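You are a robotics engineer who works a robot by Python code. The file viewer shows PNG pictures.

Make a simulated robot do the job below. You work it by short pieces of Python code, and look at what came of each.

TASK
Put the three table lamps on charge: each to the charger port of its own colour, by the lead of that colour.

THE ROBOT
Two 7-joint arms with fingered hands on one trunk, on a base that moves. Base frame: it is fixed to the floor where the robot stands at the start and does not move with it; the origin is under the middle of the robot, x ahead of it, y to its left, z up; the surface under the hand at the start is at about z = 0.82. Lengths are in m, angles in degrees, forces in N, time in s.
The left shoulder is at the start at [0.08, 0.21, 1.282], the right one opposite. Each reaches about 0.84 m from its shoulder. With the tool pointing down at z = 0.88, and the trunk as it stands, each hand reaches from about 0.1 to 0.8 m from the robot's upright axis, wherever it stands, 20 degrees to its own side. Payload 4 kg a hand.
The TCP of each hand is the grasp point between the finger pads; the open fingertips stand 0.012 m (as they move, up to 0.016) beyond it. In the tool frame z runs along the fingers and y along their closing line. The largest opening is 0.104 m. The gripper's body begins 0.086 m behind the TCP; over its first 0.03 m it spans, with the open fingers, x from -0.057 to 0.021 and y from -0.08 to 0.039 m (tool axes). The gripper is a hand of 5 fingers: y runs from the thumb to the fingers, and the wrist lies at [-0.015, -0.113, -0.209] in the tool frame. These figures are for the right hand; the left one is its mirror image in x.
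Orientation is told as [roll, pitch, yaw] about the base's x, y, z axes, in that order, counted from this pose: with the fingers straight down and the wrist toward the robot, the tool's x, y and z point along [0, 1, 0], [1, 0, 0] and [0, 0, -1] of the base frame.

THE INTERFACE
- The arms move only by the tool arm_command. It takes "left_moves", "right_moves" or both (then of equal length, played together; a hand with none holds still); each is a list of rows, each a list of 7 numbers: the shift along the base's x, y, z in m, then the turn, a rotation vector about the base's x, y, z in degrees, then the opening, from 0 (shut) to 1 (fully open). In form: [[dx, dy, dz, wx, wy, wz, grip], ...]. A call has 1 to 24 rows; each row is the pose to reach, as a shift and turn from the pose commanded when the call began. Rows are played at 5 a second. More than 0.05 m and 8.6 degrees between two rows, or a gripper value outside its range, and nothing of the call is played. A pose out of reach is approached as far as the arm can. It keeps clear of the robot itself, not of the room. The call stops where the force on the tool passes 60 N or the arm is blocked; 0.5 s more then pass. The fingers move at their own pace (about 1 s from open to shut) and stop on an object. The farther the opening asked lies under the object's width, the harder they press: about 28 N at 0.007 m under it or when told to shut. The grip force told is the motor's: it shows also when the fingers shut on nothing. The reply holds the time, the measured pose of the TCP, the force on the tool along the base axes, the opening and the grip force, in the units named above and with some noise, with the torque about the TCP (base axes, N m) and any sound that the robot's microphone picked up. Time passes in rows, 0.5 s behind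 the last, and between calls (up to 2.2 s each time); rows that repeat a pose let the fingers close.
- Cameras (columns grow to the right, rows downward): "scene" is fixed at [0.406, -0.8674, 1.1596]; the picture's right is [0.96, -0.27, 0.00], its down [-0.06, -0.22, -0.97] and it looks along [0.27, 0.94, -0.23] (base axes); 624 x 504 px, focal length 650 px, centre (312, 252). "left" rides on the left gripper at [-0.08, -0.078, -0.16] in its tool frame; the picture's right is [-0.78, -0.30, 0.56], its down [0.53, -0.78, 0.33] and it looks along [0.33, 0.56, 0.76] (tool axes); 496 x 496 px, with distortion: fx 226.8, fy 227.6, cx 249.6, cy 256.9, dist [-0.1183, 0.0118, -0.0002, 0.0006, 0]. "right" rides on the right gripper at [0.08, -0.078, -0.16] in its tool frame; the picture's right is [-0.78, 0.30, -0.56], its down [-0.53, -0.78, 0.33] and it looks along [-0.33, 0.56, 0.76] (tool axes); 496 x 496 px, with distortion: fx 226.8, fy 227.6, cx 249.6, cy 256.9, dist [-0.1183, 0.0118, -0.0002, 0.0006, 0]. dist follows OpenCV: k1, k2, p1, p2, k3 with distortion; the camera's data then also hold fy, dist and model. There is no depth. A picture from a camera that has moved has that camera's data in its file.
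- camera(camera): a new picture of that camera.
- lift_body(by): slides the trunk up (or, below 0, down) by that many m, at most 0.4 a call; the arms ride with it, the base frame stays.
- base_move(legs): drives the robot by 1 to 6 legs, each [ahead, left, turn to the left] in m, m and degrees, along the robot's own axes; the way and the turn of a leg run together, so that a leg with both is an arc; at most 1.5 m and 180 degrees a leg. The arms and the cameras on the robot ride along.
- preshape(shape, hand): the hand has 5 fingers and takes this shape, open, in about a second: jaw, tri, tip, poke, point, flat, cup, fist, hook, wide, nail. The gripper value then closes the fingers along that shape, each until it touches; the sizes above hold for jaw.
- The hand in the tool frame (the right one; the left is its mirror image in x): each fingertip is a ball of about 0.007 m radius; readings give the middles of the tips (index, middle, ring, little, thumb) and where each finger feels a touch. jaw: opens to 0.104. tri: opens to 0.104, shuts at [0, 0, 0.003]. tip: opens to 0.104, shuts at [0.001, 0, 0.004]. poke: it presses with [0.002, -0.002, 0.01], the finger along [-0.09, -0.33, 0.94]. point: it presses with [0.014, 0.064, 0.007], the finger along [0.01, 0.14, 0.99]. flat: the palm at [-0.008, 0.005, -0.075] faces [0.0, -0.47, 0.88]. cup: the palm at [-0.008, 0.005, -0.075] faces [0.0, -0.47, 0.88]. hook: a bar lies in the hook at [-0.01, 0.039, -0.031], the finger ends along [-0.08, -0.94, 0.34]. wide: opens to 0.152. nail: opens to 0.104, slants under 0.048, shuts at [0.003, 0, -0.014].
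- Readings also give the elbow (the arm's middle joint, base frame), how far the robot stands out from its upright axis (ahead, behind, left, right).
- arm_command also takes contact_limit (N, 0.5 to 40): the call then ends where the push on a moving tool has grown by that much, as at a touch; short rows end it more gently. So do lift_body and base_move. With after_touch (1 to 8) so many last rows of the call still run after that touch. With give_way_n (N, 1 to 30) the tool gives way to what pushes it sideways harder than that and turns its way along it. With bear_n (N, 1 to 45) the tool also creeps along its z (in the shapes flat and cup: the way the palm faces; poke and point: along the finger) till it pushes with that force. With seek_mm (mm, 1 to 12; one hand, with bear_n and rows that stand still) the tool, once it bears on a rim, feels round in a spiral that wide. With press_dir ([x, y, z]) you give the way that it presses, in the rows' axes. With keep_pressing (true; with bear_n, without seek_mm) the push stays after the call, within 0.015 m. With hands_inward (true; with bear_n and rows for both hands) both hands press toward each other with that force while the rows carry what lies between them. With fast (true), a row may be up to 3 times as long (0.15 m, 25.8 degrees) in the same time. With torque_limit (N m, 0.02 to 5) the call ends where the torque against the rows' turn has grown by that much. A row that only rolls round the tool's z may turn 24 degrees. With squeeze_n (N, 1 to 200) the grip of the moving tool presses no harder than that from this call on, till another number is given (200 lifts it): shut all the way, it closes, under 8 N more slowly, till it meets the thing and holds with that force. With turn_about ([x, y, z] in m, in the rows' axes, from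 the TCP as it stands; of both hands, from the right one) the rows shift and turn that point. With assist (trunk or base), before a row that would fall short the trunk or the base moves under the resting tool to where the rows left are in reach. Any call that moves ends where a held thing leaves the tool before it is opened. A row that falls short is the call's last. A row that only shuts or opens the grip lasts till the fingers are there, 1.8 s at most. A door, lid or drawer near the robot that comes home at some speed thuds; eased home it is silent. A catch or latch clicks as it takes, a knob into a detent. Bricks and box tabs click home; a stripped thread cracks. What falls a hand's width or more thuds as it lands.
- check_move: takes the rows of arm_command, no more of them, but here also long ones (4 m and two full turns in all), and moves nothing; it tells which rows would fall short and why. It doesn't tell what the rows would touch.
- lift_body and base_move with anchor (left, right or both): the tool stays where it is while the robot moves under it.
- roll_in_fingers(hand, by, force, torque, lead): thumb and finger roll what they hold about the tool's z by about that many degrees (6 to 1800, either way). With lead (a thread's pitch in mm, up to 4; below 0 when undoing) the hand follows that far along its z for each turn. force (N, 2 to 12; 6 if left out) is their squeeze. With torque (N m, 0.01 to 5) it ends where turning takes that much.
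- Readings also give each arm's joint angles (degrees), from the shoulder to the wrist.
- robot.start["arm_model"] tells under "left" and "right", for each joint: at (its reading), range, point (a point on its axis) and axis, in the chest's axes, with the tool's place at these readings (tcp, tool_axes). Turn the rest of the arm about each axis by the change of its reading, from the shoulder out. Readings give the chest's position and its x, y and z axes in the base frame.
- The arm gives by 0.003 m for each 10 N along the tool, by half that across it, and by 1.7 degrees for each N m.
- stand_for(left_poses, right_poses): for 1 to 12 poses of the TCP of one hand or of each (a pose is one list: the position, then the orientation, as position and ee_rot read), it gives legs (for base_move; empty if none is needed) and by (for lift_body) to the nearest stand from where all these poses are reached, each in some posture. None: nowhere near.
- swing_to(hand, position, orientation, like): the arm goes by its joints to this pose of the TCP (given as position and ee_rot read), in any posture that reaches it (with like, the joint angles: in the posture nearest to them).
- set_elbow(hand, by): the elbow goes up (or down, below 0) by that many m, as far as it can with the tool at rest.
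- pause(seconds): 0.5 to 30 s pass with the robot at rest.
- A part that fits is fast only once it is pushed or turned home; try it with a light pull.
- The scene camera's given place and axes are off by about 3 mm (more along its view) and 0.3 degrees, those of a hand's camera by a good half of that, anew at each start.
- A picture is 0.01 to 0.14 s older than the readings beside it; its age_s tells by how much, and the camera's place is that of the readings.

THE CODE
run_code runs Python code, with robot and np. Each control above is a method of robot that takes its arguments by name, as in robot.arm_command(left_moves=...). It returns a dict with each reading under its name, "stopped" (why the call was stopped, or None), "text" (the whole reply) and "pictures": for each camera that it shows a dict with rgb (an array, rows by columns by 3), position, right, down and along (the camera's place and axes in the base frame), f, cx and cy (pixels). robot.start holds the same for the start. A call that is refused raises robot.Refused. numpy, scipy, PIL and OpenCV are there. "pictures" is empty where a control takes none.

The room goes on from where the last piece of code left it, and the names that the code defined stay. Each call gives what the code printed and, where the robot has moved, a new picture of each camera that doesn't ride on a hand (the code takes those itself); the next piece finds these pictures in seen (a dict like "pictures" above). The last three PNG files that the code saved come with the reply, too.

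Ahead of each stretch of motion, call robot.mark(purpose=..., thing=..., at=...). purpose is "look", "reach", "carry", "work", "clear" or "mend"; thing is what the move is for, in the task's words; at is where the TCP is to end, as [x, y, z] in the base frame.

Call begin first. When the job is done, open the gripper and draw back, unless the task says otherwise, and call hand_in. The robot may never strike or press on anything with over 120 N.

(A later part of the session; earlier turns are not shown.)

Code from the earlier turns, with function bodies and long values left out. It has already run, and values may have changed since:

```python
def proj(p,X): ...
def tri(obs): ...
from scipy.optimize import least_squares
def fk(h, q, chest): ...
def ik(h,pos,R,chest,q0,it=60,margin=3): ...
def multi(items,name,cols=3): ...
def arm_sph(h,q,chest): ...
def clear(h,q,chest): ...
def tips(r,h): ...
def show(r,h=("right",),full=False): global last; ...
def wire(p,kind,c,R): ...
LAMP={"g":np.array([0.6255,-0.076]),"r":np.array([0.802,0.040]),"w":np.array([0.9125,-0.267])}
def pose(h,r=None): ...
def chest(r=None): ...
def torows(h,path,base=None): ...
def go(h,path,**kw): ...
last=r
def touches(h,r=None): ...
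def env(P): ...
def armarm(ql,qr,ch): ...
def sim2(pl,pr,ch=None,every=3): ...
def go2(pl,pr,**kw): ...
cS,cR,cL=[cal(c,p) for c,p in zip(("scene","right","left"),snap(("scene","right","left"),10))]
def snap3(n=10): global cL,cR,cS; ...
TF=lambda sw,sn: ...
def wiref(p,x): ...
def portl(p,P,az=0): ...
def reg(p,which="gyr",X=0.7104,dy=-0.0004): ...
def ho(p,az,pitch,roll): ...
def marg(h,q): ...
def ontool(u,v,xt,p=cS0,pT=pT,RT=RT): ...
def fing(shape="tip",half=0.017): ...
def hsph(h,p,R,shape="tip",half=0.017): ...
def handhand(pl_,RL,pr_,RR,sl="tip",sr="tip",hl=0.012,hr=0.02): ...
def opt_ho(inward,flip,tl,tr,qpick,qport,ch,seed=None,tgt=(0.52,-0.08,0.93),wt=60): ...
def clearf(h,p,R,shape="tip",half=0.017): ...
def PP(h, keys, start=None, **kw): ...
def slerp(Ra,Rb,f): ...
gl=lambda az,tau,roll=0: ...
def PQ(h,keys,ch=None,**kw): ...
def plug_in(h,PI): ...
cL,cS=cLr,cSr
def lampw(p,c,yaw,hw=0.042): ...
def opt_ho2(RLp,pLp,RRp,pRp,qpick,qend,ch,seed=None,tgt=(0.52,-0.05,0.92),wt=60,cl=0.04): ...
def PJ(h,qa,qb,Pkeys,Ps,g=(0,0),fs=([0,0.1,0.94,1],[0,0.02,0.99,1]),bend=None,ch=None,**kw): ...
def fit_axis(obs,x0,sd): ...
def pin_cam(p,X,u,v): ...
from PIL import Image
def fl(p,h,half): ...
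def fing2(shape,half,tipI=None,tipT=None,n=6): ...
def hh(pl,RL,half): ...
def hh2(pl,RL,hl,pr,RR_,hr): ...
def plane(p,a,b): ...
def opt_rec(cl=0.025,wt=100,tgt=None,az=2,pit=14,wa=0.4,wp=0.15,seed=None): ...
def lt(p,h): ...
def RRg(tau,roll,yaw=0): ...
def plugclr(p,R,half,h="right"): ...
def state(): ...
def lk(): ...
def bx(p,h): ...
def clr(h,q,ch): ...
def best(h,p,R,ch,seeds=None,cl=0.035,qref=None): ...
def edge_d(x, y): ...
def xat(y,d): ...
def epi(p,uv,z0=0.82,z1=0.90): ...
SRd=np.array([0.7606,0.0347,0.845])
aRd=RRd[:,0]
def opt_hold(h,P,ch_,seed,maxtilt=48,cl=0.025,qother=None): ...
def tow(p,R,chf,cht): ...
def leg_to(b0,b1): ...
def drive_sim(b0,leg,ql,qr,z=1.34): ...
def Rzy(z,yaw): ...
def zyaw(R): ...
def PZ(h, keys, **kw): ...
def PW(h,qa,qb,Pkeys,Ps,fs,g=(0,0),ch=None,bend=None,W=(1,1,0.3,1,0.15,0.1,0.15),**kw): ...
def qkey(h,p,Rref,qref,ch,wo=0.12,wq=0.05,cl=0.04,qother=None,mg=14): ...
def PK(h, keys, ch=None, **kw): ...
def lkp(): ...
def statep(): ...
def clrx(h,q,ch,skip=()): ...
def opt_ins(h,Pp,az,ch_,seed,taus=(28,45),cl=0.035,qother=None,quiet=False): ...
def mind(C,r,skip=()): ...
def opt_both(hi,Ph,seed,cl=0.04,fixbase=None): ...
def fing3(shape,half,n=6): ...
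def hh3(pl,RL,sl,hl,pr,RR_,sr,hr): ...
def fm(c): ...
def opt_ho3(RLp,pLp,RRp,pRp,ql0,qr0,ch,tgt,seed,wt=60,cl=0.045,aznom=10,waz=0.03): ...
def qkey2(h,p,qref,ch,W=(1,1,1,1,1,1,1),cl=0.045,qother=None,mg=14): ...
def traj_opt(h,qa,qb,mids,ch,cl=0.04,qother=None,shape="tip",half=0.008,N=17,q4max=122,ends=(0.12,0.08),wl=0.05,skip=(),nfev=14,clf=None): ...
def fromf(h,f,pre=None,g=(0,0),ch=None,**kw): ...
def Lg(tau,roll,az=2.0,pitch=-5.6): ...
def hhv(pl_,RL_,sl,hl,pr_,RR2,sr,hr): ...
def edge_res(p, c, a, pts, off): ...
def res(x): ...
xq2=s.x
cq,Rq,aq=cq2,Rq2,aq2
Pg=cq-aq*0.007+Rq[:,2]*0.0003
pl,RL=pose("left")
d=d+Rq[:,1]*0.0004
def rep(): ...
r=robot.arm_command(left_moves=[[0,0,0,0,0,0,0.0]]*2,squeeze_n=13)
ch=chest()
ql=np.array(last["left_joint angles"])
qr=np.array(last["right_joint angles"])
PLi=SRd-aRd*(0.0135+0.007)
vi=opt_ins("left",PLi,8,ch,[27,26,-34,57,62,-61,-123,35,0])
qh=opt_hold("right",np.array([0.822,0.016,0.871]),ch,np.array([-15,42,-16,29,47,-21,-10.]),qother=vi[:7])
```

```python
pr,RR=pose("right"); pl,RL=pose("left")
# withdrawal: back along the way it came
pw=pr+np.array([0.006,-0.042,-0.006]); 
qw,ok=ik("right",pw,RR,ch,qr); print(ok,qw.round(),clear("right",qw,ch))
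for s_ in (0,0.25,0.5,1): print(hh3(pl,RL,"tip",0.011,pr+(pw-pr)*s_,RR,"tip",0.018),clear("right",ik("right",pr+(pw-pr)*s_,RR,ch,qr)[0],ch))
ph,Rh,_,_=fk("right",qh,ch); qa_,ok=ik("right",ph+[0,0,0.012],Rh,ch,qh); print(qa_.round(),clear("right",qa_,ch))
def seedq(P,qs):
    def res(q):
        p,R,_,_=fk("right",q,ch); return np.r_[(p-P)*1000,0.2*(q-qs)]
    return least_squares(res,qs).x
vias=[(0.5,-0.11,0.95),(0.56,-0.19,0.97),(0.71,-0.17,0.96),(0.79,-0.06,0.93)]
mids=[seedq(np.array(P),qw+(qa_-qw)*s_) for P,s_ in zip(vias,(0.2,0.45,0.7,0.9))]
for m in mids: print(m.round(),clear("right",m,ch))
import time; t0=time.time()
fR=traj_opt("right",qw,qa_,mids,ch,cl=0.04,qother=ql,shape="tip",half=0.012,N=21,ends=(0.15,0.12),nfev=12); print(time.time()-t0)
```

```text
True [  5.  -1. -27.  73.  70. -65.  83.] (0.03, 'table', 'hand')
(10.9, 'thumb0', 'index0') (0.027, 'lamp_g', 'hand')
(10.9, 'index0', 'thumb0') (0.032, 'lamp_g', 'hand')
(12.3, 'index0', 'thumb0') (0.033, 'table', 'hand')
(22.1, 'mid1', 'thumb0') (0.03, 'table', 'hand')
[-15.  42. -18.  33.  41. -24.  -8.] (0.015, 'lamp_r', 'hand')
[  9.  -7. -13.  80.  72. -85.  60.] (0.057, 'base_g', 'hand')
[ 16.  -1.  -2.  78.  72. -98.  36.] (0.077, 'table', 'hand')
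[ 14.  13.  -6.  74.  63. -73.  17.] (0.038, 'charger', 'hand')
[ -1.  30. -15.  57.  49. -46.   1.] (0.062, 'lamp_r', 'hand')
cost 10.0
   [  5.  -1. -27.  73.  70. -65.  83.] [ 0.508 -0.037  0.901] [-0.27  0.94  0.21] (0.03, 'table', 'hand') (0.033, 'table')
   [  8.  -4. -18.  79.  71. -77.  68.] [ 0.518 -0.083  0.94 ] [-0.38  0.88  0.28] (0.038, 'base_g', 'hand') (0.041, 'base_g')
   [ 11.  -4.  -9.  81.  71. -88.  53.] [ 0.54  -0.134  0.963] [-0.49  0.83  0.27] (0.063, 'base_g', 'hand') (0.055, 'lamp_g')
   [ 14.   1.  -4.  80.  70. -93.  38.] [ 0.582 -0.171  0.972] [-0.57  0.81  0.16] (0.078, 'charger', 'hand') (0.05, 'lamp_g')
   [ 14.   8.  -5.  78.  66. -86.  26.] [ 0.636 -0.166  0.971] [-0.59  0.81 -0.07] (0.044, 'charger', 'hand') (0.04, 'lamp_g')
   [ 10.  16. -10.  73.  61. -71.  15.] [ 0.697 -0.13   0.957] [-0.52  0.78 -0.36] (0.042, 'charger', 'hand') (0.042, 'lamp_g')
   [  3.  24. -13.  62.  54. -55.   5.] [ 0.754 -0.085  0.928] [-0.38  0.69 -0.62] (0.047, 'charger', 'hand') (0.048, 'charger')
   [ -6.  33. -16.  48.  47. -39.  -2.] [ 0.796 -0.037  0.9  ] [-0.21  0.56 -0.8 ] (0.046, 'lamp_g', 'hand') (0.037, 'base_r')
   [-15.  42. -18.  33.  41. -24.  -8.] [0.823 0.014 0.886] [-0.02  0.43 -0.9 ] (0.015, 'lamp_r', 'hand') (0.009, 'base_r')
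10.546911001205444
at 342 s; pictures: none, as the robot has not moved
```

```python
for P in ((0.822,0.016),(0.815,0.013),(0.826,0.014),(0.806,0.013)):
    q=opt_hold("right",np.array([*P,0.871]),ch,qh,qother=vi[:7],cl=0.036); print(P,armarm(vi[:7],q,ch))
    C,r_,nm=arm_sph("right",q,ch); D=env(C); print({k:(round(float((d-r_).min()),3),int((d-r_).argmin())) for k,d in D.items() if (d-r_).min()<0.06})
print(LAMP)
```

```text
0.5 [-15.  47. -11.  20.  65. -27. -26.] z [-0.18  0.55 -0.81] y [0.89 0.45 0.11] err 0.1 (0.036, 'lamp_r', 'hand') [0.03  0.013] elbow [ 0.53 -0.32  1.12]
(0.822, 0.016) (0.046, 'hand', 'hand')
{'lamp_g': (0.051, 2), 'lamp_r': (0.036, 2), 'base_r': (0.043, 6), 'rail': (0.053, 6)}
   0.4 [-15.  40. -10.  29.  53. -24.   2.] z [-0.17  0.67 -0.72] y [ 0.97  0.23 -0.01] err 0.0 (0.039, 'lamp_r', 'hand') [0.031 0.01 ] elbow [ 0.51 -0.34  1.1 ]
(0.815, 0.013) (0.04, 'hand', 'hand')
{'lamp_g': (0.047, 20), 'lamp_r': (0.039, 2), 'base_r': (0.044, 7), 'table': (0.048, 6)}
   0.6 [-15.  42. -15.  28.  50. -20. -11.] z [-0.05  0.51 -0.86] y [0.89 0.41 0.19] err 0.2 (0.035, 'lamp_r', 'hand') [0.031 0.014] elbow [ 0.52 -0.33  1.11]
(0.826, 0.014) (0.039, 'hand', 'hand')
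{'lamp_g': (0.035, 2), 'lamp_r': (0.035, 2), 'base_r': (0.049, 6), 'rail': (0.059, 6)}
   2.0 [-17.  38.  -7.  34.  36. -27.  32.] z [-0.17  0.74 -0.65] y [ 0.98  0.05 -0.2 ] err 0.3 (0.036, 'lamp_r', 'hand') [0.028 0.005] elbow [ 0.5  -0.33  1.09]
(0.806, 0.013) (0.034, 'hand', 'hand')
{'lamp_g': (0.036, 20), 'lamp_r': (0.036, 2), 'charger': (0.06, 0), 'base_r': (0.04, 7), 'table': (0.039, 6)}
{'g': array([ 0.6255, -0.076 ]), 'r': array([0.802, 0.04 ]), 'w': array([ 0.9125, -0.267 ])}
at 342 s; pictures: none, as the robot has not moved
```

```python
qh=opt_hold("right",np.array([0.818,0.0145,0.871]),ch,np.array([-15,42,-10,28,56,-25,-6.]),qother=vi[:7],cl=0.037); ph,Rh,_,_=fk("right",qh,ch); print(armarm(vi[:7],qh,ch))
qa_,ok=ik("right",ph+[-0.002,-0.004,0.012],Rh,ch,qh); print(qa_.round(),clear("right",qa_,ch))
fR=traj_opt("right",qw,qa_,[fR(s_) for s_ in (0.2,0.4,0.6,0.8)],ch,cl=0.045,qother=ql,shape="tip",half=0.012,N=21,ends=(0.15,0.12),nfev=12)
pre=[(pr+(pw-pr)*s_,RR,0.2) for s_ in np.linspace(0,1,30)[1:]]
pathR=fromf("right",fR,pre=pre,g=(0.2,0.0),ch=ch,dp=0.032,da=7.5,k=0.15)
for p,R,g in pathR[:6]: print((p-pr).round(4),g)
_=sim2(None,pathR,every=2)
```

```text
0.5 [-15.  47.  -6.  17.  67. -29. -19.] z [-0.26  0.66 -0.7 ] y [ 0.94  0.34 -0.03] err 0.1 (0.04, 'lamp_r', 'hand') [0.031 0.009] elbow [ 0.53 -0.32  1.13]
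(0.049, 'hand', 'hand')
[-13.  44.  -9.  24.  62. -31. -11.] (0.048, 'lamp_r', 'hand')
cost 8.3
   [  5.  -1. -27.  73.  70. -65.  83.] [ 0.508 -0.037  0.901] [-0.27  0.94  0.21] (0.03, 'table', 'hand') (0.033, 'table')
   [  7.  -4. -18.  80.  70. -77.  68.] [ 0.518 -0.08   0.947] [-0.4   0.87  0.27] (0.042, 'base_g', 'hand') (0.044, 'base_g')
   [ 11.  -3. -10.  83.  69. -87.  53.] [ 0.544 -0.128  0.97 ] [-0.51  0.83  0.22] (0.061, 'lamp_g', 'hand') (0.047, 'lamp_g')
   [ 14.   3.  -6.  82.  67. -91.  38.] [ 0.593 -0.164  0.976] [-0.57  0.81  0.08] (0.07, 'lamp_g', 'hand') (0.04, 'lamp_g')
   [ 14.   9.  -6.  79.  64. -86.  26.] [ 0.646 -0.169  0.973] [-0.58  0.81 -0.13] (0.045, 'charger', 'hand') (0.042, 'lamp_g')
   [ 10.  16.  -9.  73.  60. -73.  16.] [ 0.698 -0.134  0.962] [-0.52  0.78 -0.35] (0.046, 'charger', 'hand') (0.042, 'lamp_g')
   [  1.  24. -12.  62.  57. -57.   9.] [ 0.741 -0.072  0.941] [-0.43  0.72 -0.54] (0.053, 'charger', 'hand') (0.051, 'lamp_g')
   [ -7.  34. -12.  45.  58. -43.  -0.] [ 0.783 -0.022  0.914] [-0.34  0.69 -0.64] (0.045, 'lamp_r', 'hand') (0.042, 'lamp_r')
   [-13.  44.  -9.  24.  62. -31. -11.] [0.817 0.008 0.885] [-0.26  0.66 -0.7 ] (0.048, 'lamp_r', 'hand') (0.012, 'base_r')
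right 28 [0.027  5.9918]
[ 0.0012 -0.0087 -0.0012] 0.2
[ 0.0031 -0.0217 -0.0031] 0.2
[ 0.006 -0.042 -0.006] 0.2
[ 0.0087 -0.0536  0.0094] 0.1925
[ 0.0117 -0.0679  0.0249] 0.18416666666666667
[ 0.0157 -0.0833  0.0383] 0.17583333333333334
0 True True [  54.  -22.  -20.  114.   36.  -99. -145.] [  0.   2. -31.  71.  72. -58.  87.] [(0.086, 'lamp_g', 'hand'), (0.031, 'lamp_g', 'hand'), (0.056, 'hand', 'hand')]
2 True True [  54.  -22.  -20.  114.   36.  -99. -145.] [  5.  -1. -27.  73.  70. -65.  83.] [(0.086, 'lamp_g', 'hand'), (0.03, 'table', 'hand'), (0.085, 'hand', 'hand')]
4 True True [  54.  -22.  -20.  114.   36.  -99. -145.] [  8.  -3. -23.  78.  70. -73.  73.] [(0.086, 'lamp_g', 'hand'), (0.038, 'base_g', 'hand'), (0.096, 'hand', 'hand')]
6 True True [  54.  -22.  -20.  114.   36.  -99. -145.] [ 11.  -4. -18.  82.  70. -81.  63.] [(0.086, 'lamp_g', 'hand'), (0.048, 'base_g', 'hand'), (0.117, 'hand', 'hand')]
8 True True [  54.  -22.  -20.  114.   36.  -99. -145.] [ 14.  -3. -14.  83.  69. -87.  53.] [(0.086, 'lamp_g', 'hand'), (0.061, 'lamp_g', 'hand'), (0.149, 'hand', 'hand')]
10 True True [  54.  -22.  -20.  114.   36.  -99. -145.] [ 17.   1. -11.  83.  68. -90.  43.] [(0.086, 'lamp_g', 'hand'), (0.064, 'lamp_g', 'hand'), (0.188, 'hand', 'hand')]
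12 True True [  54.  -22.  -20.  114.   36.  -99. -145.] [ 18.   5. -10.  81.  67. -90.  34.] [(0.086, 'lamp_g', 'hand'), (0.065, 'charger', 'hand'), (0.217, 'upper', 'upper')]
14 True True [  54.  -22.  -20.  114.   36.  -99. -145.] [ 18.   9. -10.  79.  65. -85.  26.] [(0.086, 'lamp_g', 'hand'), (0.045, 'charger', 'hand'), (0.227, 'upper', 'upper')]
16 True True [  54.  -22.  -20.  114.   36.  -99. -145.] [ 15.  14. -12.  76.  63. -77.  20.] [(0.086, 'lamp_g', 'hand'), (0.046, 'charger', 'hand'), (0.236, 'upper', 'upper')]
18 True True [  54.  -22.  -20.  114.   36.  -99. -145.] [ 11.  18. -14.  71.  61. -68.  15.] [(0.086, 'lamp_g', 'hand'), (0.046, 'charger', 'hand'), (0.244, 'upper', 'upper')]
20 True True [  54.  -22.  -20.  114.   36.  -99. -145.] [  6.  23. -17.  65.  59. -58.  11.] [(0.086, 'lamp_g', 'hand'), (0.048, 'charger', 'hand'), (0.244, 'hand', 'hand')]
22 True True [  54.  -22.  -20.  114.   36.  -99. -145.] [  0.  29. -18.  55.  59. -48.   6.] [(0.086, 'lamp_g', 'hand'), (0.054, 'lamp_r', 'hand'), (0.247, 'hand', 'hand')]
24 True True [  54.  -22.  -20.  114.   36.  -99. -145.] [ -6.  37. -18.  40.  62. -38.  -2.] [(0.086, 'lamp_g', 'hand'), (0.046, 'lamp_r', 'hand'), (0.249, 'hand', 'fore')]
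26 True True [  54.  -22.  -20.  114.   36.  -99. -145.] [-10.  43. -16.  27.  66. -32.  -8.] [(0.086, 'lamp_g', 'hand'), (0.048, 'lamp_r', 'hand'), (0.239, 'hand', 'fore')]
27 True True [  54.  -22.  -20.  114.   36.  -99. -145.] [-11.  45. -16.  25.  67. -30.  -9.] [(0.086, 'lamp_g', 'hand'), (0.048, 'lamp_r', 'hand'), (0.237, 'hand', 'fore')]
worst [(0.086, 'lamp_g', 'hand', 0), (0.03, 'table', 'hand', 2), (0.056, 'hand', 'hand', 0)]
at 342 s; pictures: none, as the robot has not moved
```

```python
qh=opt_hold("right",np.array([0.815,0.013,0.871]),ch,np.array([-15,40,-10,29,53,-24,2.]),qother=vi[:7],cl=0.036); ph,Rh,_,_=fk("right",qh,ch); print(armarm(vi[:7],qh,ch))
qa_,ok=ik("right",ph+[-0.002,-0.003,0.012],Rh,ch,qh); print(qa_.round(),clear("right",qa_,ch))
fR=traj_opt("right",qw,qa_,[fR(s_) for s_ in (0.2,0.4,0.6,0.8)],ch,cl=0.045,qother=ql,shape="tip",half=0.012,N=21,ends=(0.15,0.12),nfev=12)
pathR=fromf("right",fR,pre=pre,g=(0.2,0.0),ch=ch,dp=0.04,da=8.6,k=0.15)
pathR=[(pr,RR,0.2)]+pathR; print(len(pathR))
for p,R,g in pathR[:6]: print((p-pr).round(4),g)
_=sim2(None,pathR,every=3)
if len(pathR)<=24: print(robot.check_move(right_moves=torows("right",pathR))["text"])
```

```text
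0.4 [-15.  41. -11.  29.  51. -25.   5.] z [-0.18  0.65 -0.73] y [ 0.97  0.24 -0.03] err 0.0 (0.036, 'lamp_r', 'hand') [0.031 0.01 ] elbow [ 0.51 -0.33  1.1 ]
(0.04, 'hand', 'hand')
[-14.  39. -11.  34.  46. -27.  10.] (0.043, 'lamp_r', 'hand')
cost 8.1
   [  5.  -1. -27.  73.  70. -65.  83.] [ 0.508 -0.037  0.901] [-0.27  0.94  0.21] (0.03, 'table', 'hand') (0.033, 'table')
   [  8.  -4. -18.  80.  70. -77.  68.] [ 0.518 -0.081  0.946] [-0.4   0.87  0.27] (0.042, 'base_g', 'hand') (0.044, 'base_g')
   [ 11.  -3. -10.  84.  69. -87.  53.] [ 0.544 -0.128  0.97 ] [-0.52  0.83  0.22] (0.061, 'lamp_g', 'hand') (0.047, 'lamp_g')
   [ 14.   3.  -6.  82.  67. -90.  38.] [ 0.593 -0.164  0.975] [-0.58  0.81  0.07] (0.069, 'lamp_g', 'hand') (0.04, 'lamp_g')
   [ 14.   9.  -6.  79.  64. -85.  26.] [ 0.646 -0.168  0.973] [-0.58  0.81 -0.13] (0.045, 'charger', 'hand') (0.041, 'lamp_g')
   [ 10.  16.  -9.  73.  61. -73.  16.] [ 0.699 -0.135  0.963] [-0.52  0.78 -0.35] (0.047, 'charger', 'hand') (0.042, 'lamp_g')
   [  2.  25. -12.  62.  58. -57.   7.] [ 0.744 -0.075  0.942] [-0.43  0.73 -0.53] (0.052, 'charger', 'hand') (0.055, 'lamp_g')
   [ -7.  33. -13.  48.  53. -42.   6.] [ 0.783 -0.026  0.912] [-0.31  0.69 -0.65] (0.05, 'lamp_r', 'hand') (0.041, 'base_r')
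   [-14.  39. -11.  34.  46. -27.  10.] [0.814 0.007 0.885] [-0.18  0.65 -0.73] (0.043, 'lamp_r', 'hand') (0.012, 'base_r')
right 23 [0.0317 7.445 ]
24
[0. 0. 0.] 0.2
[ 0.0017 -0.0116 -0.0017] 0.2
[ 0.0046 -0.0319 -0.0046] 0.2
[ 0.0078 -0.0497  0.0044] 0.195
[ 0.0114 -0.0668  0.0234] 0.185
[ 0.0165 -0.087   0.0405] 0.1741666666666667
0 True True [  54.  -22.  -20.  114.   36.  -99. -145.] [ -1.   3. -32.  70.  73. -57.  88.] [(0.086, 'lamp_g', 'hand'), (0.027, 'lamp_g', 'hand'), (0.049, 'hand', 'hand')]
3 True True [  54.  -22.  -20.  114.   36.  -99. -145.] [  6.  -2. -26.  74.  70. -68.  80.] [(0.086, 'lamp_g', 'hand'), (0.037, 'base_g', 'hand'), (0.089, 'hand', 'hand')]
6 True True [  54.  -22.  -20.  114.   36.  -99. -145.] [ 12.  -4. -17.  83.  69. -83.  61.] [(0.086, 'lamp_g', 'hand'), (0.051, 'base_g', 'hand'), (0.123, 'hand', 'hand')]
9 True True [  54.  -22.  -20.  114.   36.  -99. -145.] [ 17.   1. -11.  83.  68. -90.  43.] [(0.086, 'lamp_g', 'hand'), (0.064, 'lamp_g', 'hand'), (0.188, 'hand', 'hand')]
12 True True [  54.  -22.  -20.  114.   36.  -99. -145.] [ 18.   9. -10.  79.  65. -86.  28.] [(0.086, 'lamp_g', 'hand'), (0.046, 'charger', 'hand'), (0.226, 'upper', 'upper')]
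15 True True [  54.  -22.  -20.  114.   36.  -99. -145.] [ 13.  17. -13.  73.  62. -72.  16.] [(0.086, 'lamp_g', 'hand'), (0.047, 'charger', 'hand'), (0.242, 'upper', 'upper')]
18 True True [  54.  -22.  -20.  114.   36.  -99. -145.] [  3.  26. -17.  59.  60. -53.   7.] [(0.086, 'lamp_g', 'hand'), (0.057, 'charger', 'hand'), (0.248, 'hand', 'hand')]
21 True True [  54.  -22.  -20.  114.   36.  -99. -145.] [ -8.  37. -19.  41.  53. -32.  10.] [(0.086, 'lamp_g', 'hand'), (0.049, 'lamp_r', 'hand'), (0.236, 'hand', 'fore')]
23 True True [  54.  -22.  -20.  114.   36.  -99. -145.] [-11.  40. -20.  34.  49. -26.  13.] [(0.086, 'lamp_g', 'hand'), (0.043, 'lamp_r', 'hand'), (0.222, 'hand', 'fore')]
worst [(0.086, 'lamp_g', 'hand', 0), (0.027, 'lamp_g', 'hand', 0), (0.049, 'hand', 'hand', 0)]
every row is in reach
right fingertips at the last pose, as now bent (base frame): [[0.824, 0.013, 0.882], [0.823, -0.037, 0.922], [0.826, -0.054, 0.915], [0.828, -0.067, 0.911], [0.803, 0.007, 0.883]]
at 342 s; pictures: scene
```

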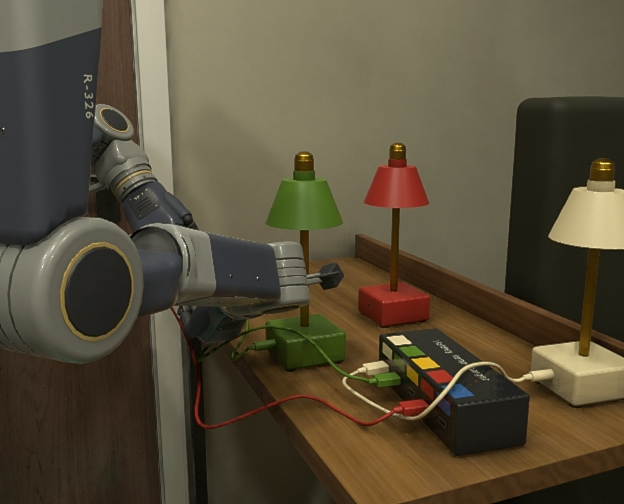

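```python
snap3()
T=tips(last,"right"); print(T.round(3))
multi([(cS,(165,285,315,385),6,dict(gamma=0.5,grid=10,pts=proj(cS,T))),(cL,(160,200,310,300),6,dict(gamma=0.5,grid=10,pts=proj(cL,T)))],"a.png",2)
multi([(cR,(150,100,400,300),4,dict(gamma=0.5,grid=20,pts=proj(cR,T))),(cL,(180,180,430,380),4,dict(gamma=0.5,grid=20))],"b.png",2)
```

```text
[[ 0.501  0.011  0.897]
 [ 0.51  -0.054  0.898]
 [ 0.496 -0.065  0.898]
 [ 0.486 -0.073  0.898]
 [ 0.502  0.005  0.919]]
at 342 s; pictures: a.png, b.png
```

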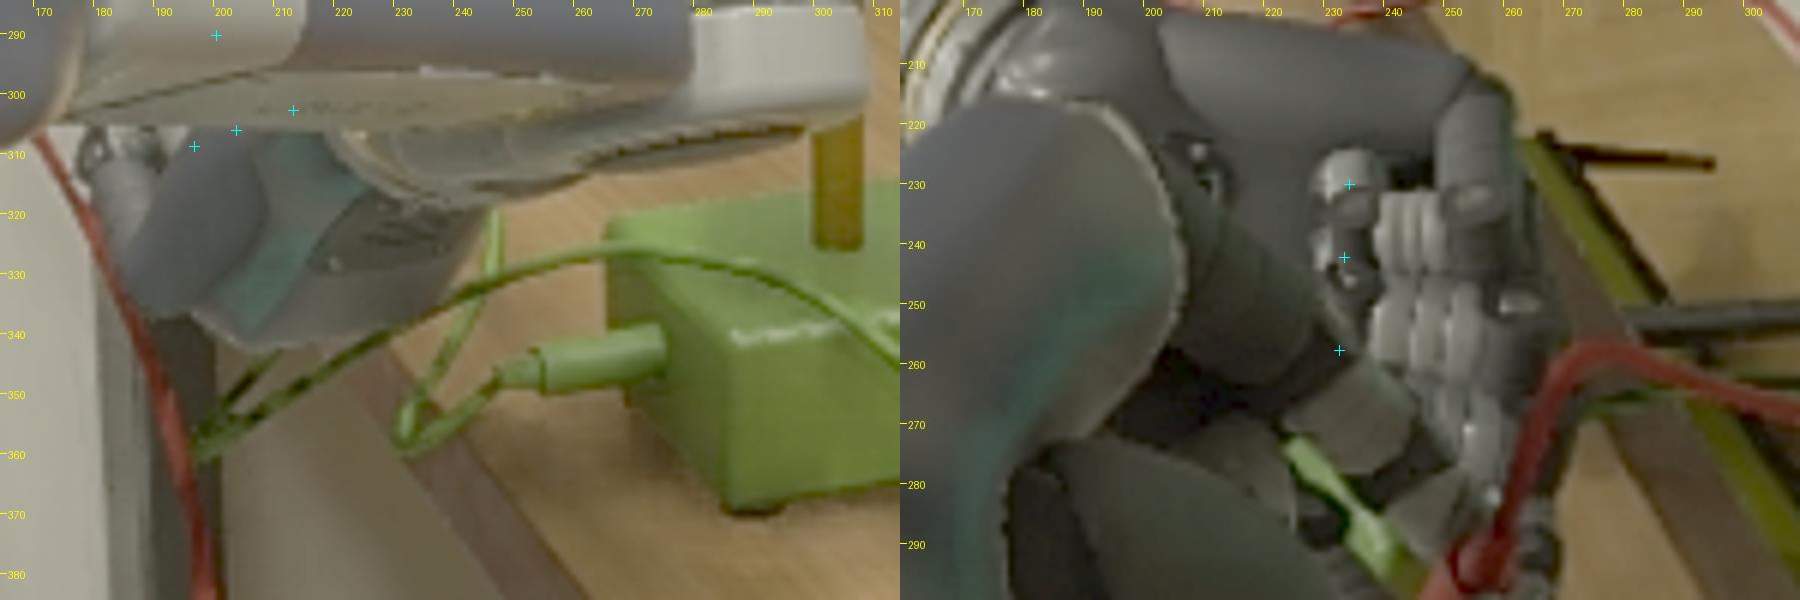

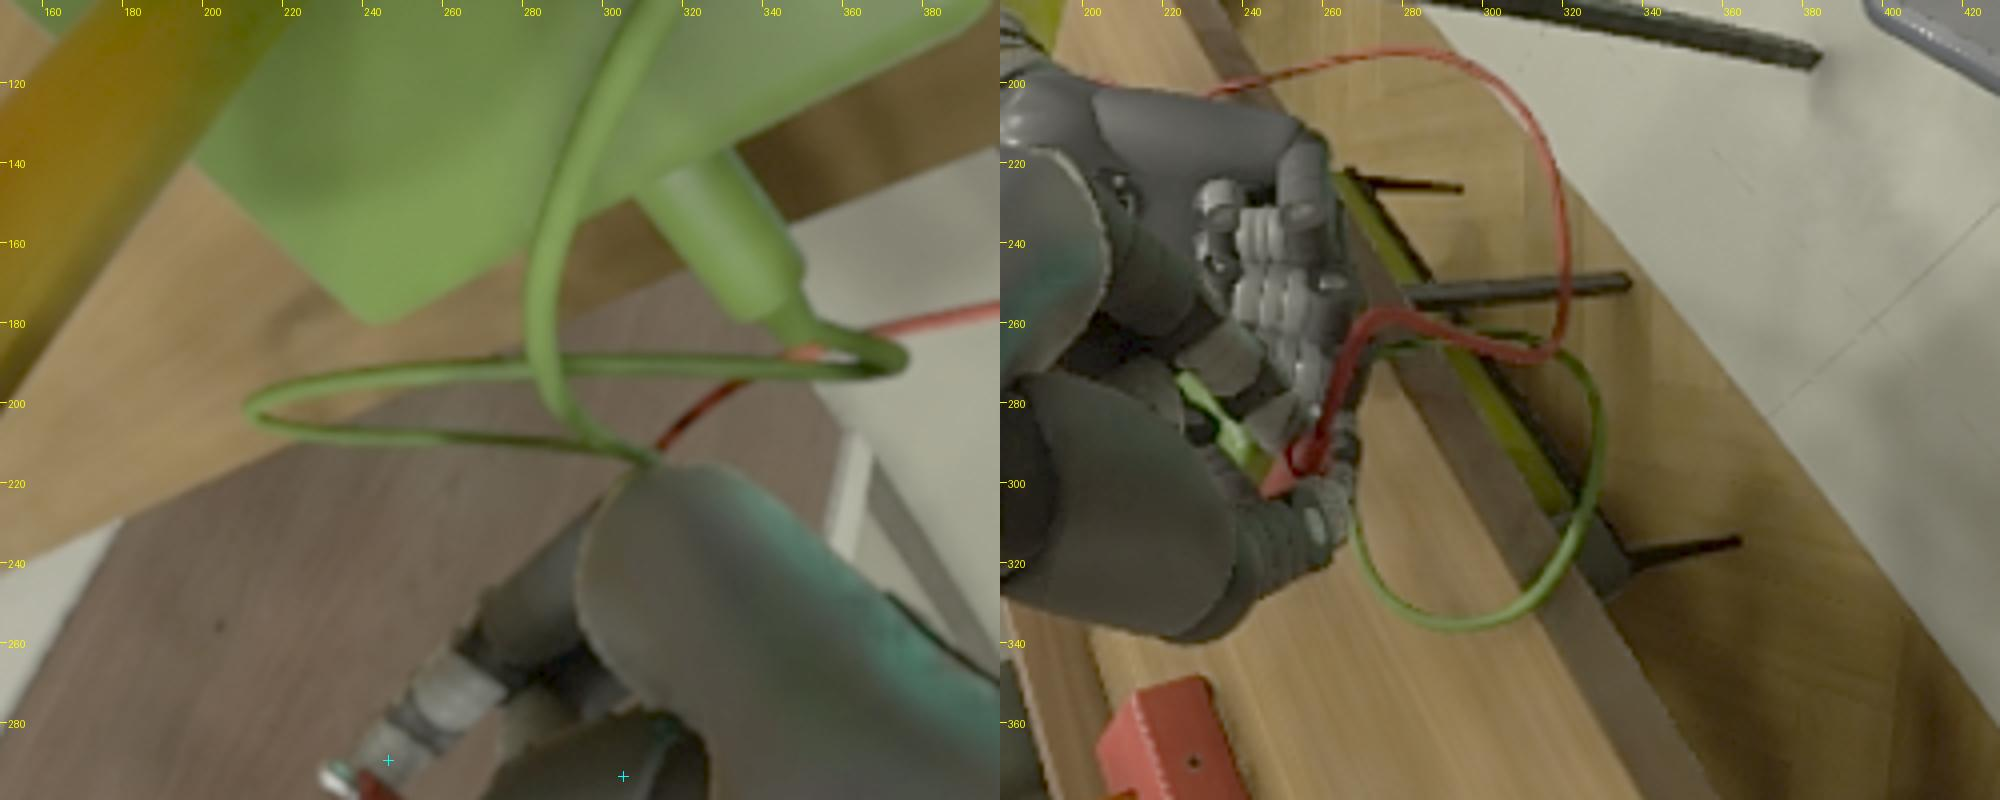

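```python
Ls=np.array([(260,283),(262,276),(266,266),(270,260),(275,258),(282,258.5),(290,261),(305,267),(316,268),(321,258),(321,235),(313,210),(298,196),(280,192),(250,198),(232,203)],float)
Ss=np.array([(160,292),(170,306),(181,325),(190,345),(197,370),(199,385),(197,405),(196,418),(203,427),(225,426),(250,416),(275,404),(300,398),(325,401),(345,413),(362,423),(385,417),(398,410)],float)
t=np.linspace(0,len(Ss)-1,200); Sd=np.c_[np.interp(t,range(len(Ss)),Ss[:,0]),np.interp(t,range(len(Ss)),Ss[:,1])]
for u,v in Ls:
    res_=[tri([(cL,u,v),(cS,a,b)]) for a,b in Sd]; e=np.array([r_[1][0] for r_ in res_])
    idx=[i for i in range(1,len(e)-1) if e[i]<=e[i-1] and e[i]<e[i+1] and e[i]<3]
    print((u,v),[(Sd[i].round().tolist(),res_[i][0].round(3).tolist()) for i in idx])
```

```text
(np.float64(260.0), np.float64(283.0)) [([371.0, 421.0], [0.709, -0.114, 0.731])]
(np.float64(262.0), np.float64(276.0)) [([337.0, 408.0], [0.663, -0.107, 0.753])]
(np.float64(266.0), np.float64(266.0)) [([301.0, 398.0], [0.615, -0.102, 0.772])]
(np.float64(270.0), np.float64(260.0)) [([290.0, 400.0], [0.6, -0.104, 0.771])]
(np.float64(275.0), np.float64(258.0)) [([164.0, 298.0], [0.45, -0.011, 0.897]), ([282.0, 402.0], [0.589, -0.1, 0.768])]
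(np.float64(282.0), np.float64(258.5)) [([172.0, 310.0], [0.459, -0.016, 0.881]), ([273.0, 405.0], [0.58, -0.092, 0.762])]
(np.float64(290.0), np.float64(261.0)) [([179.0, 321.0], [0.467, -0.017, 0.865]), ([267.0, 408.0], [0.573, -0.082, 0.754])]
(np.float64(305.0), np.float64(267.0)) [([187.0, 338.0], [0.477, -0.014, 0.838]), ([258.0, 412.0], [0.565, -0.062, 0.738])]
(np.float64(316.0), np.float64(268.0)) [([192.0, 353.0], [0.483, -0.014, 0.815]), ([250.0, 416.0], [0.554, -0.051, 0.728])]
(np.float64(321.0), np.float64(258.0)) [([197.0, 373.0], [0.488, -0.029, 0.792]), ([237.0, 421.0], [0.536, -0.058, 0.727])]
(np.float64(321.0), np.float64(235.0)) [([198.0, 398.0], [0.483, -0.063, 0.771]), ([219.0, 426.0], [0.507, -0.082, 0.736])]
(np.float64(313.0), np.float64(210.0)) [([198.0, 421.0], [0.479, -0.106, 0.76]), ([200.0, 423.0], [0.481, -0.108, 0.757]), ([201.0, 425.0], [0.482, -0.109, 0.756]), ([203.0, 427.0], [0.483, -0.111, 0.754])]
(np.float64(298.0), np.float64(196.0)) [([196.0, 416.0], [0.475, -0.129, 0.779]), ([204.0, 427.0], [0.482, -0.138, 0.768])]
(np.float64(280.0), np.float64(192.0)) [([198.0, 398.0], [0.477, -0.136, 0.807]), ([219.0, 426.0], [0.497, -0.163, 0.78])]
(np.float64(250.0), np.float64(198.0)) [([188.0, 340.0], [0.47, -0.109, 0.871]), ([256.0, 413.0], [0.537, -0.192, 0.805])]
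(np.float64(232.0), np.float64(203.0)) [([163.0, 296.0], [0.445, -0.069, 0.918]), ([284.0, 402.0], [0.566, -0.208, 0.823])]
at 342 s; pictures: none, as the robot has not moved
```

```python
robot.mark(purpose="reach",thing="red lamp",at=[float(x) for x in pathR[-1][0]])
r=go("right",pathR); show(r,("left",)); rep(); print(chest())
snap3()
multi([(cS,(165,260,225,310),11,dict(gamma=0.6,lines=wire(cS,"round",cq,Rq))),(cL,(220,272,280,322),11,dict(gamma=0.6,lines=[l+xq2[8:10] for l in wire(cL,"round",cq,Rq)]))],"a.png",2)
Image.fromarray(np.hstack([cR["rgb"],cL["rgb"]])).resize((1984,992),Image.BICUBIC).save("b.png")
```

```text
t 348.5 stopped: None
  right pos [0.8129, 0.0078, 0.8828] rot [42.8, 1.5, 14.0] F [-0.1, 0.2, -0.4] T [-0.02, -0.01, 0.03] w 0.0 gf 5.7
   q [-12.0, 38.7, -17.2, 35.9, 47.2, -26.6, 13.2] elbow [0.5106, -0.352, 1.0976] tips [0.0013, 0.0041, 0.0042] [0.0001, -0.0071, 0.0028]
  > left_touch: [[-0.001, 0.0064, 0.0045], -, -, -, [-0.0008, -0.0046, 0.003]]
  > right joints allow a turn about the tool's z of: [0.0, 0.0]
t 348.5 stopped: None
  left pos [0.4829, 0.0063, 0.9112] rot [31.3, 4.9, -86.8] F [0.1, 0.7, -0.5] T [0.0, 0.01, -0.03] w 0.0061 gf 13.3
   q [54.3, -22.0, -19.9, 114.0, 35.6, -99.4, -145.1] elbow [0.1908, -0.1345, 1.0687] tips [-0.0011, 0.0101, 0.0046] [0.0006, -0.0113, 0.0026]
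  > left_touch: [[-0.001, 0.0064, 0.0045], -, -, -, [-0.0008, -0.0046, 0.003]]
  > right joints allow a turn about the tool's z of: [0.0, 0.0]
left tips [[-6.8, -10.2, -2.0], [-6.5, 10.9, 2.5]] touch [[-6.7, -6.5, -1.5], [-7.4, 4.3, 0.8]]
right tips [[325.5, -15.6, -5.7], [314.8, -19.4, -5.9]] touch None
(0.2258, -0.2408, 1.3422, 15.0)
at 349 s; pictures: scene, a.png, b.png
```

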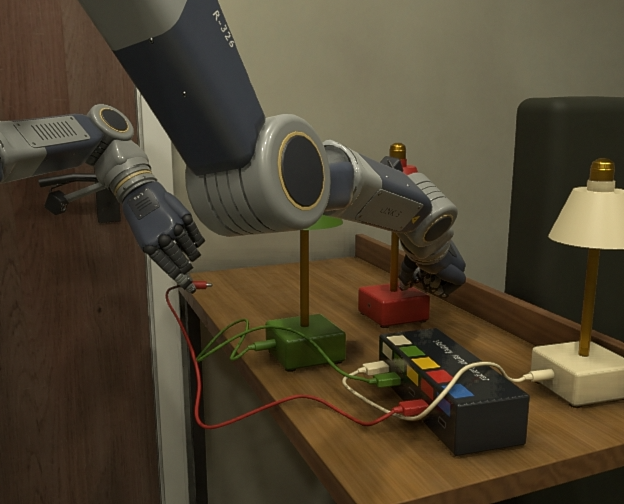

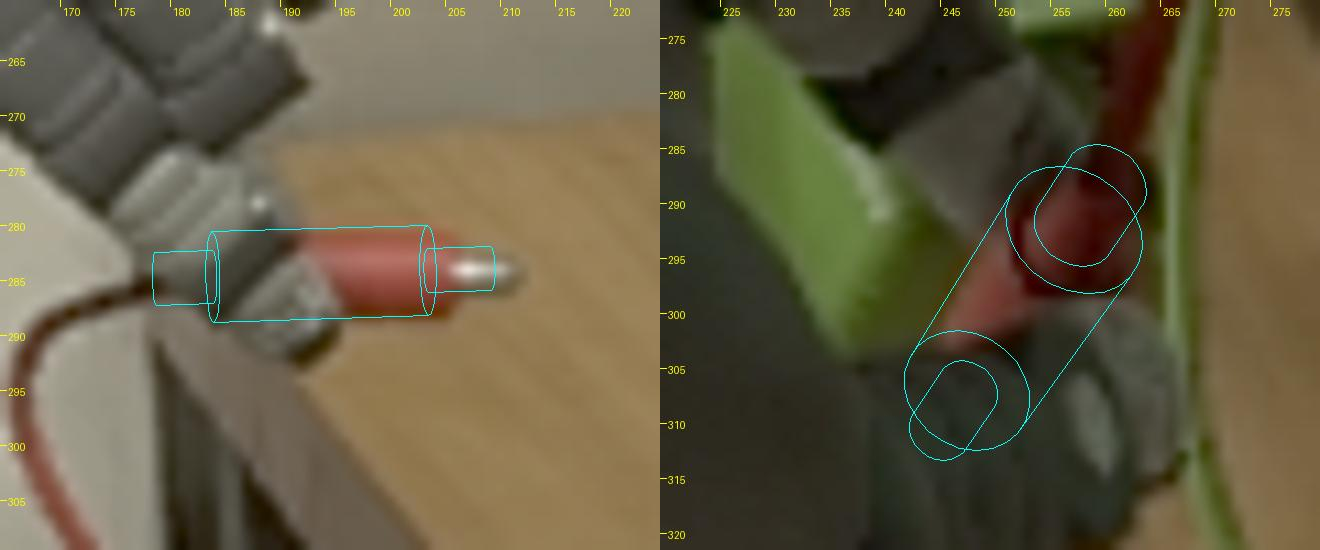

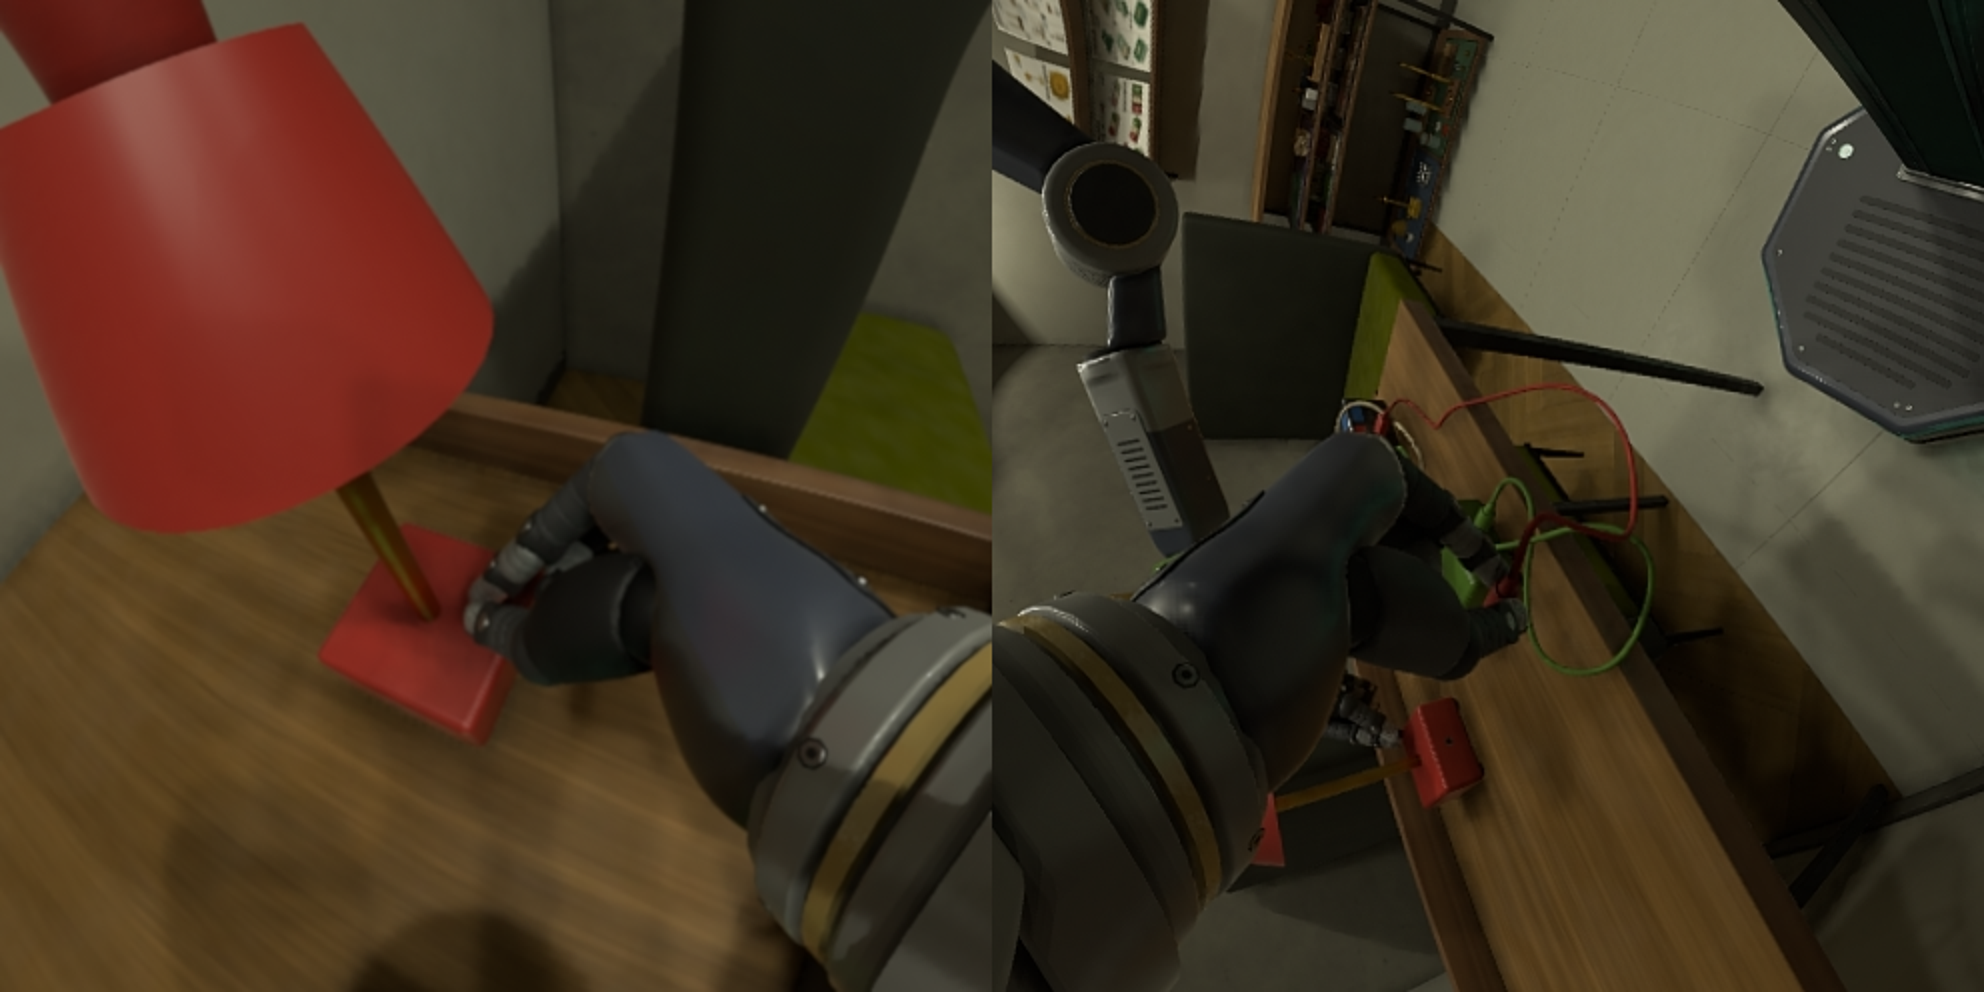

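```python
cS0,cR0,cL0=cS,cR,cL
multi([(cS,(350,275,440,335),9,dict(gamma=0.6,pts=proj(cS,SRd))),(cL,(200,345,255,410),9,dict(gamma=0.6,pts=proj(cL,SRd)))],"a.png",2)
multi([(cR,(150,250,280,385),8,dict(gamma=0.6,grid=10,pts=proj(cR,SRd)))],"b.png",1)
```

```text
at 349 s; pictures: a.png, b.png
```

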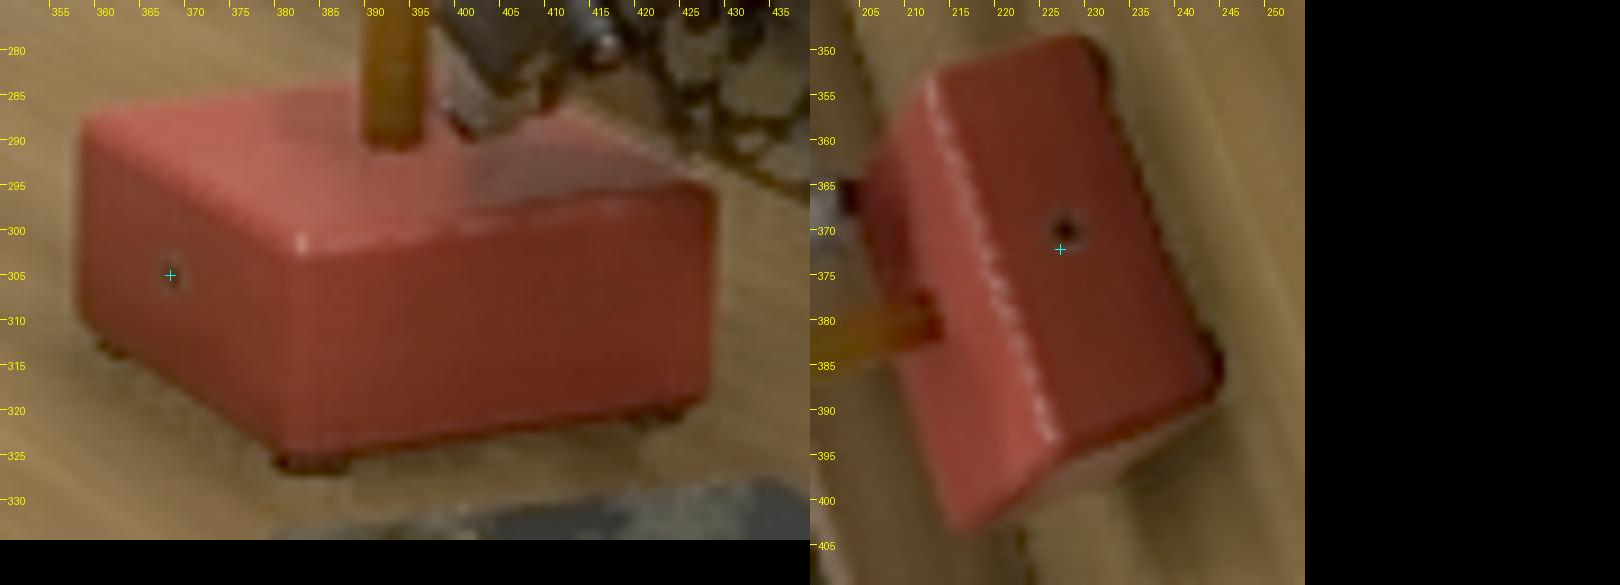

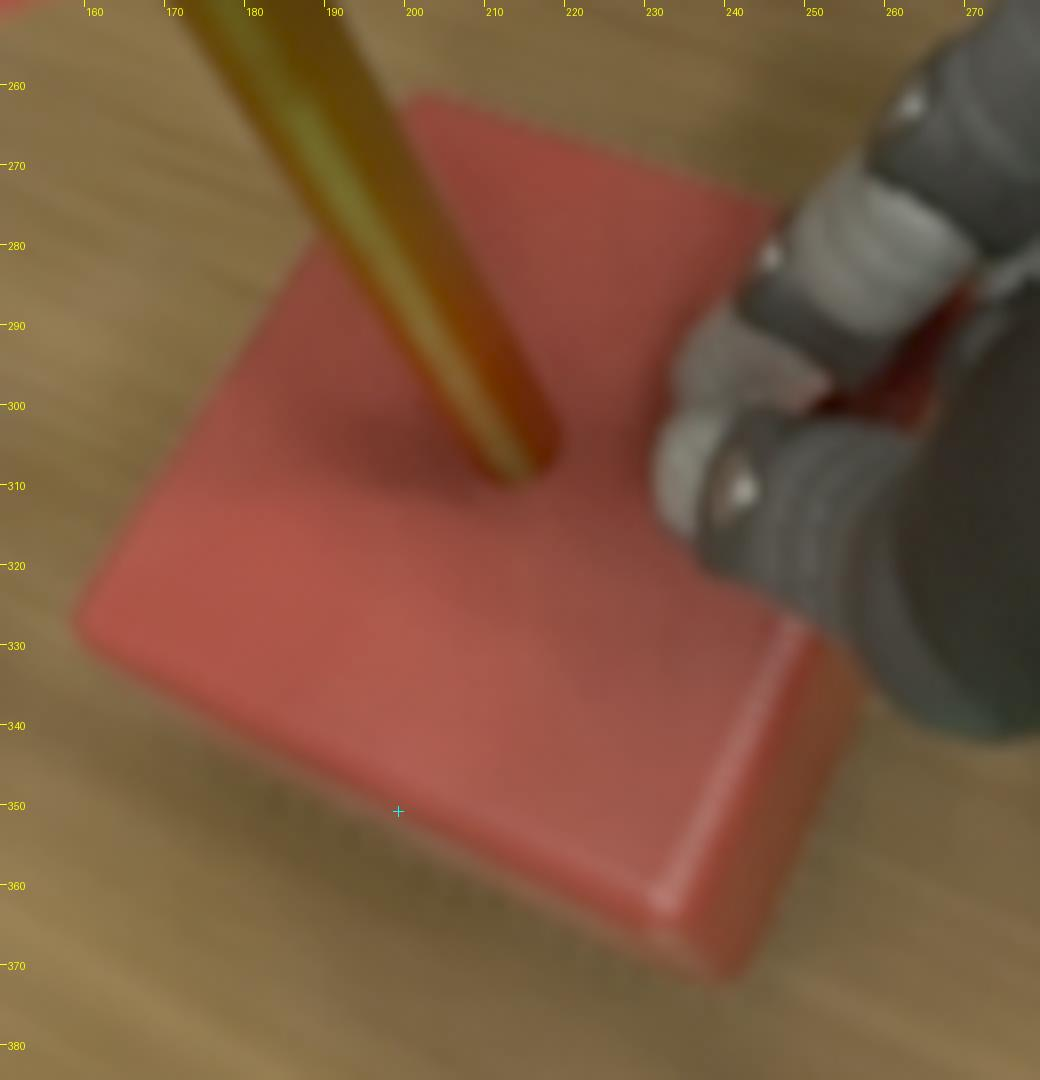

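```python
cLr=np.array([0.802,0.040])
pole=lambda p,c:[proj(p,[[c[0]+0.006*np.cos(k),c[1]+0.006*np.sin(k),0.8635] for k in np.linspace(0,2*np.pi,17)])]
multi([(cS,(350,275,440,335),9,dict(gamma=0.6,lines=lampw(cS,cLr,8)+pole(cS,cLr))),(cL,(200,345,255,410),9,dict(gamma=0.6,lines=lampw(cL,cLr,8)+pole(cL,cLr)))],"a.png",2)
multi([(cR,(150,250,280,385),8,dict(gamma=0.6,grid=10,lines=lampw(cR,cLr,8)+pole(cR,cLr)+lt(cR,"right")))],"b.png",1)
```

```text
at 349 s; pictures: a.png, b.png
```

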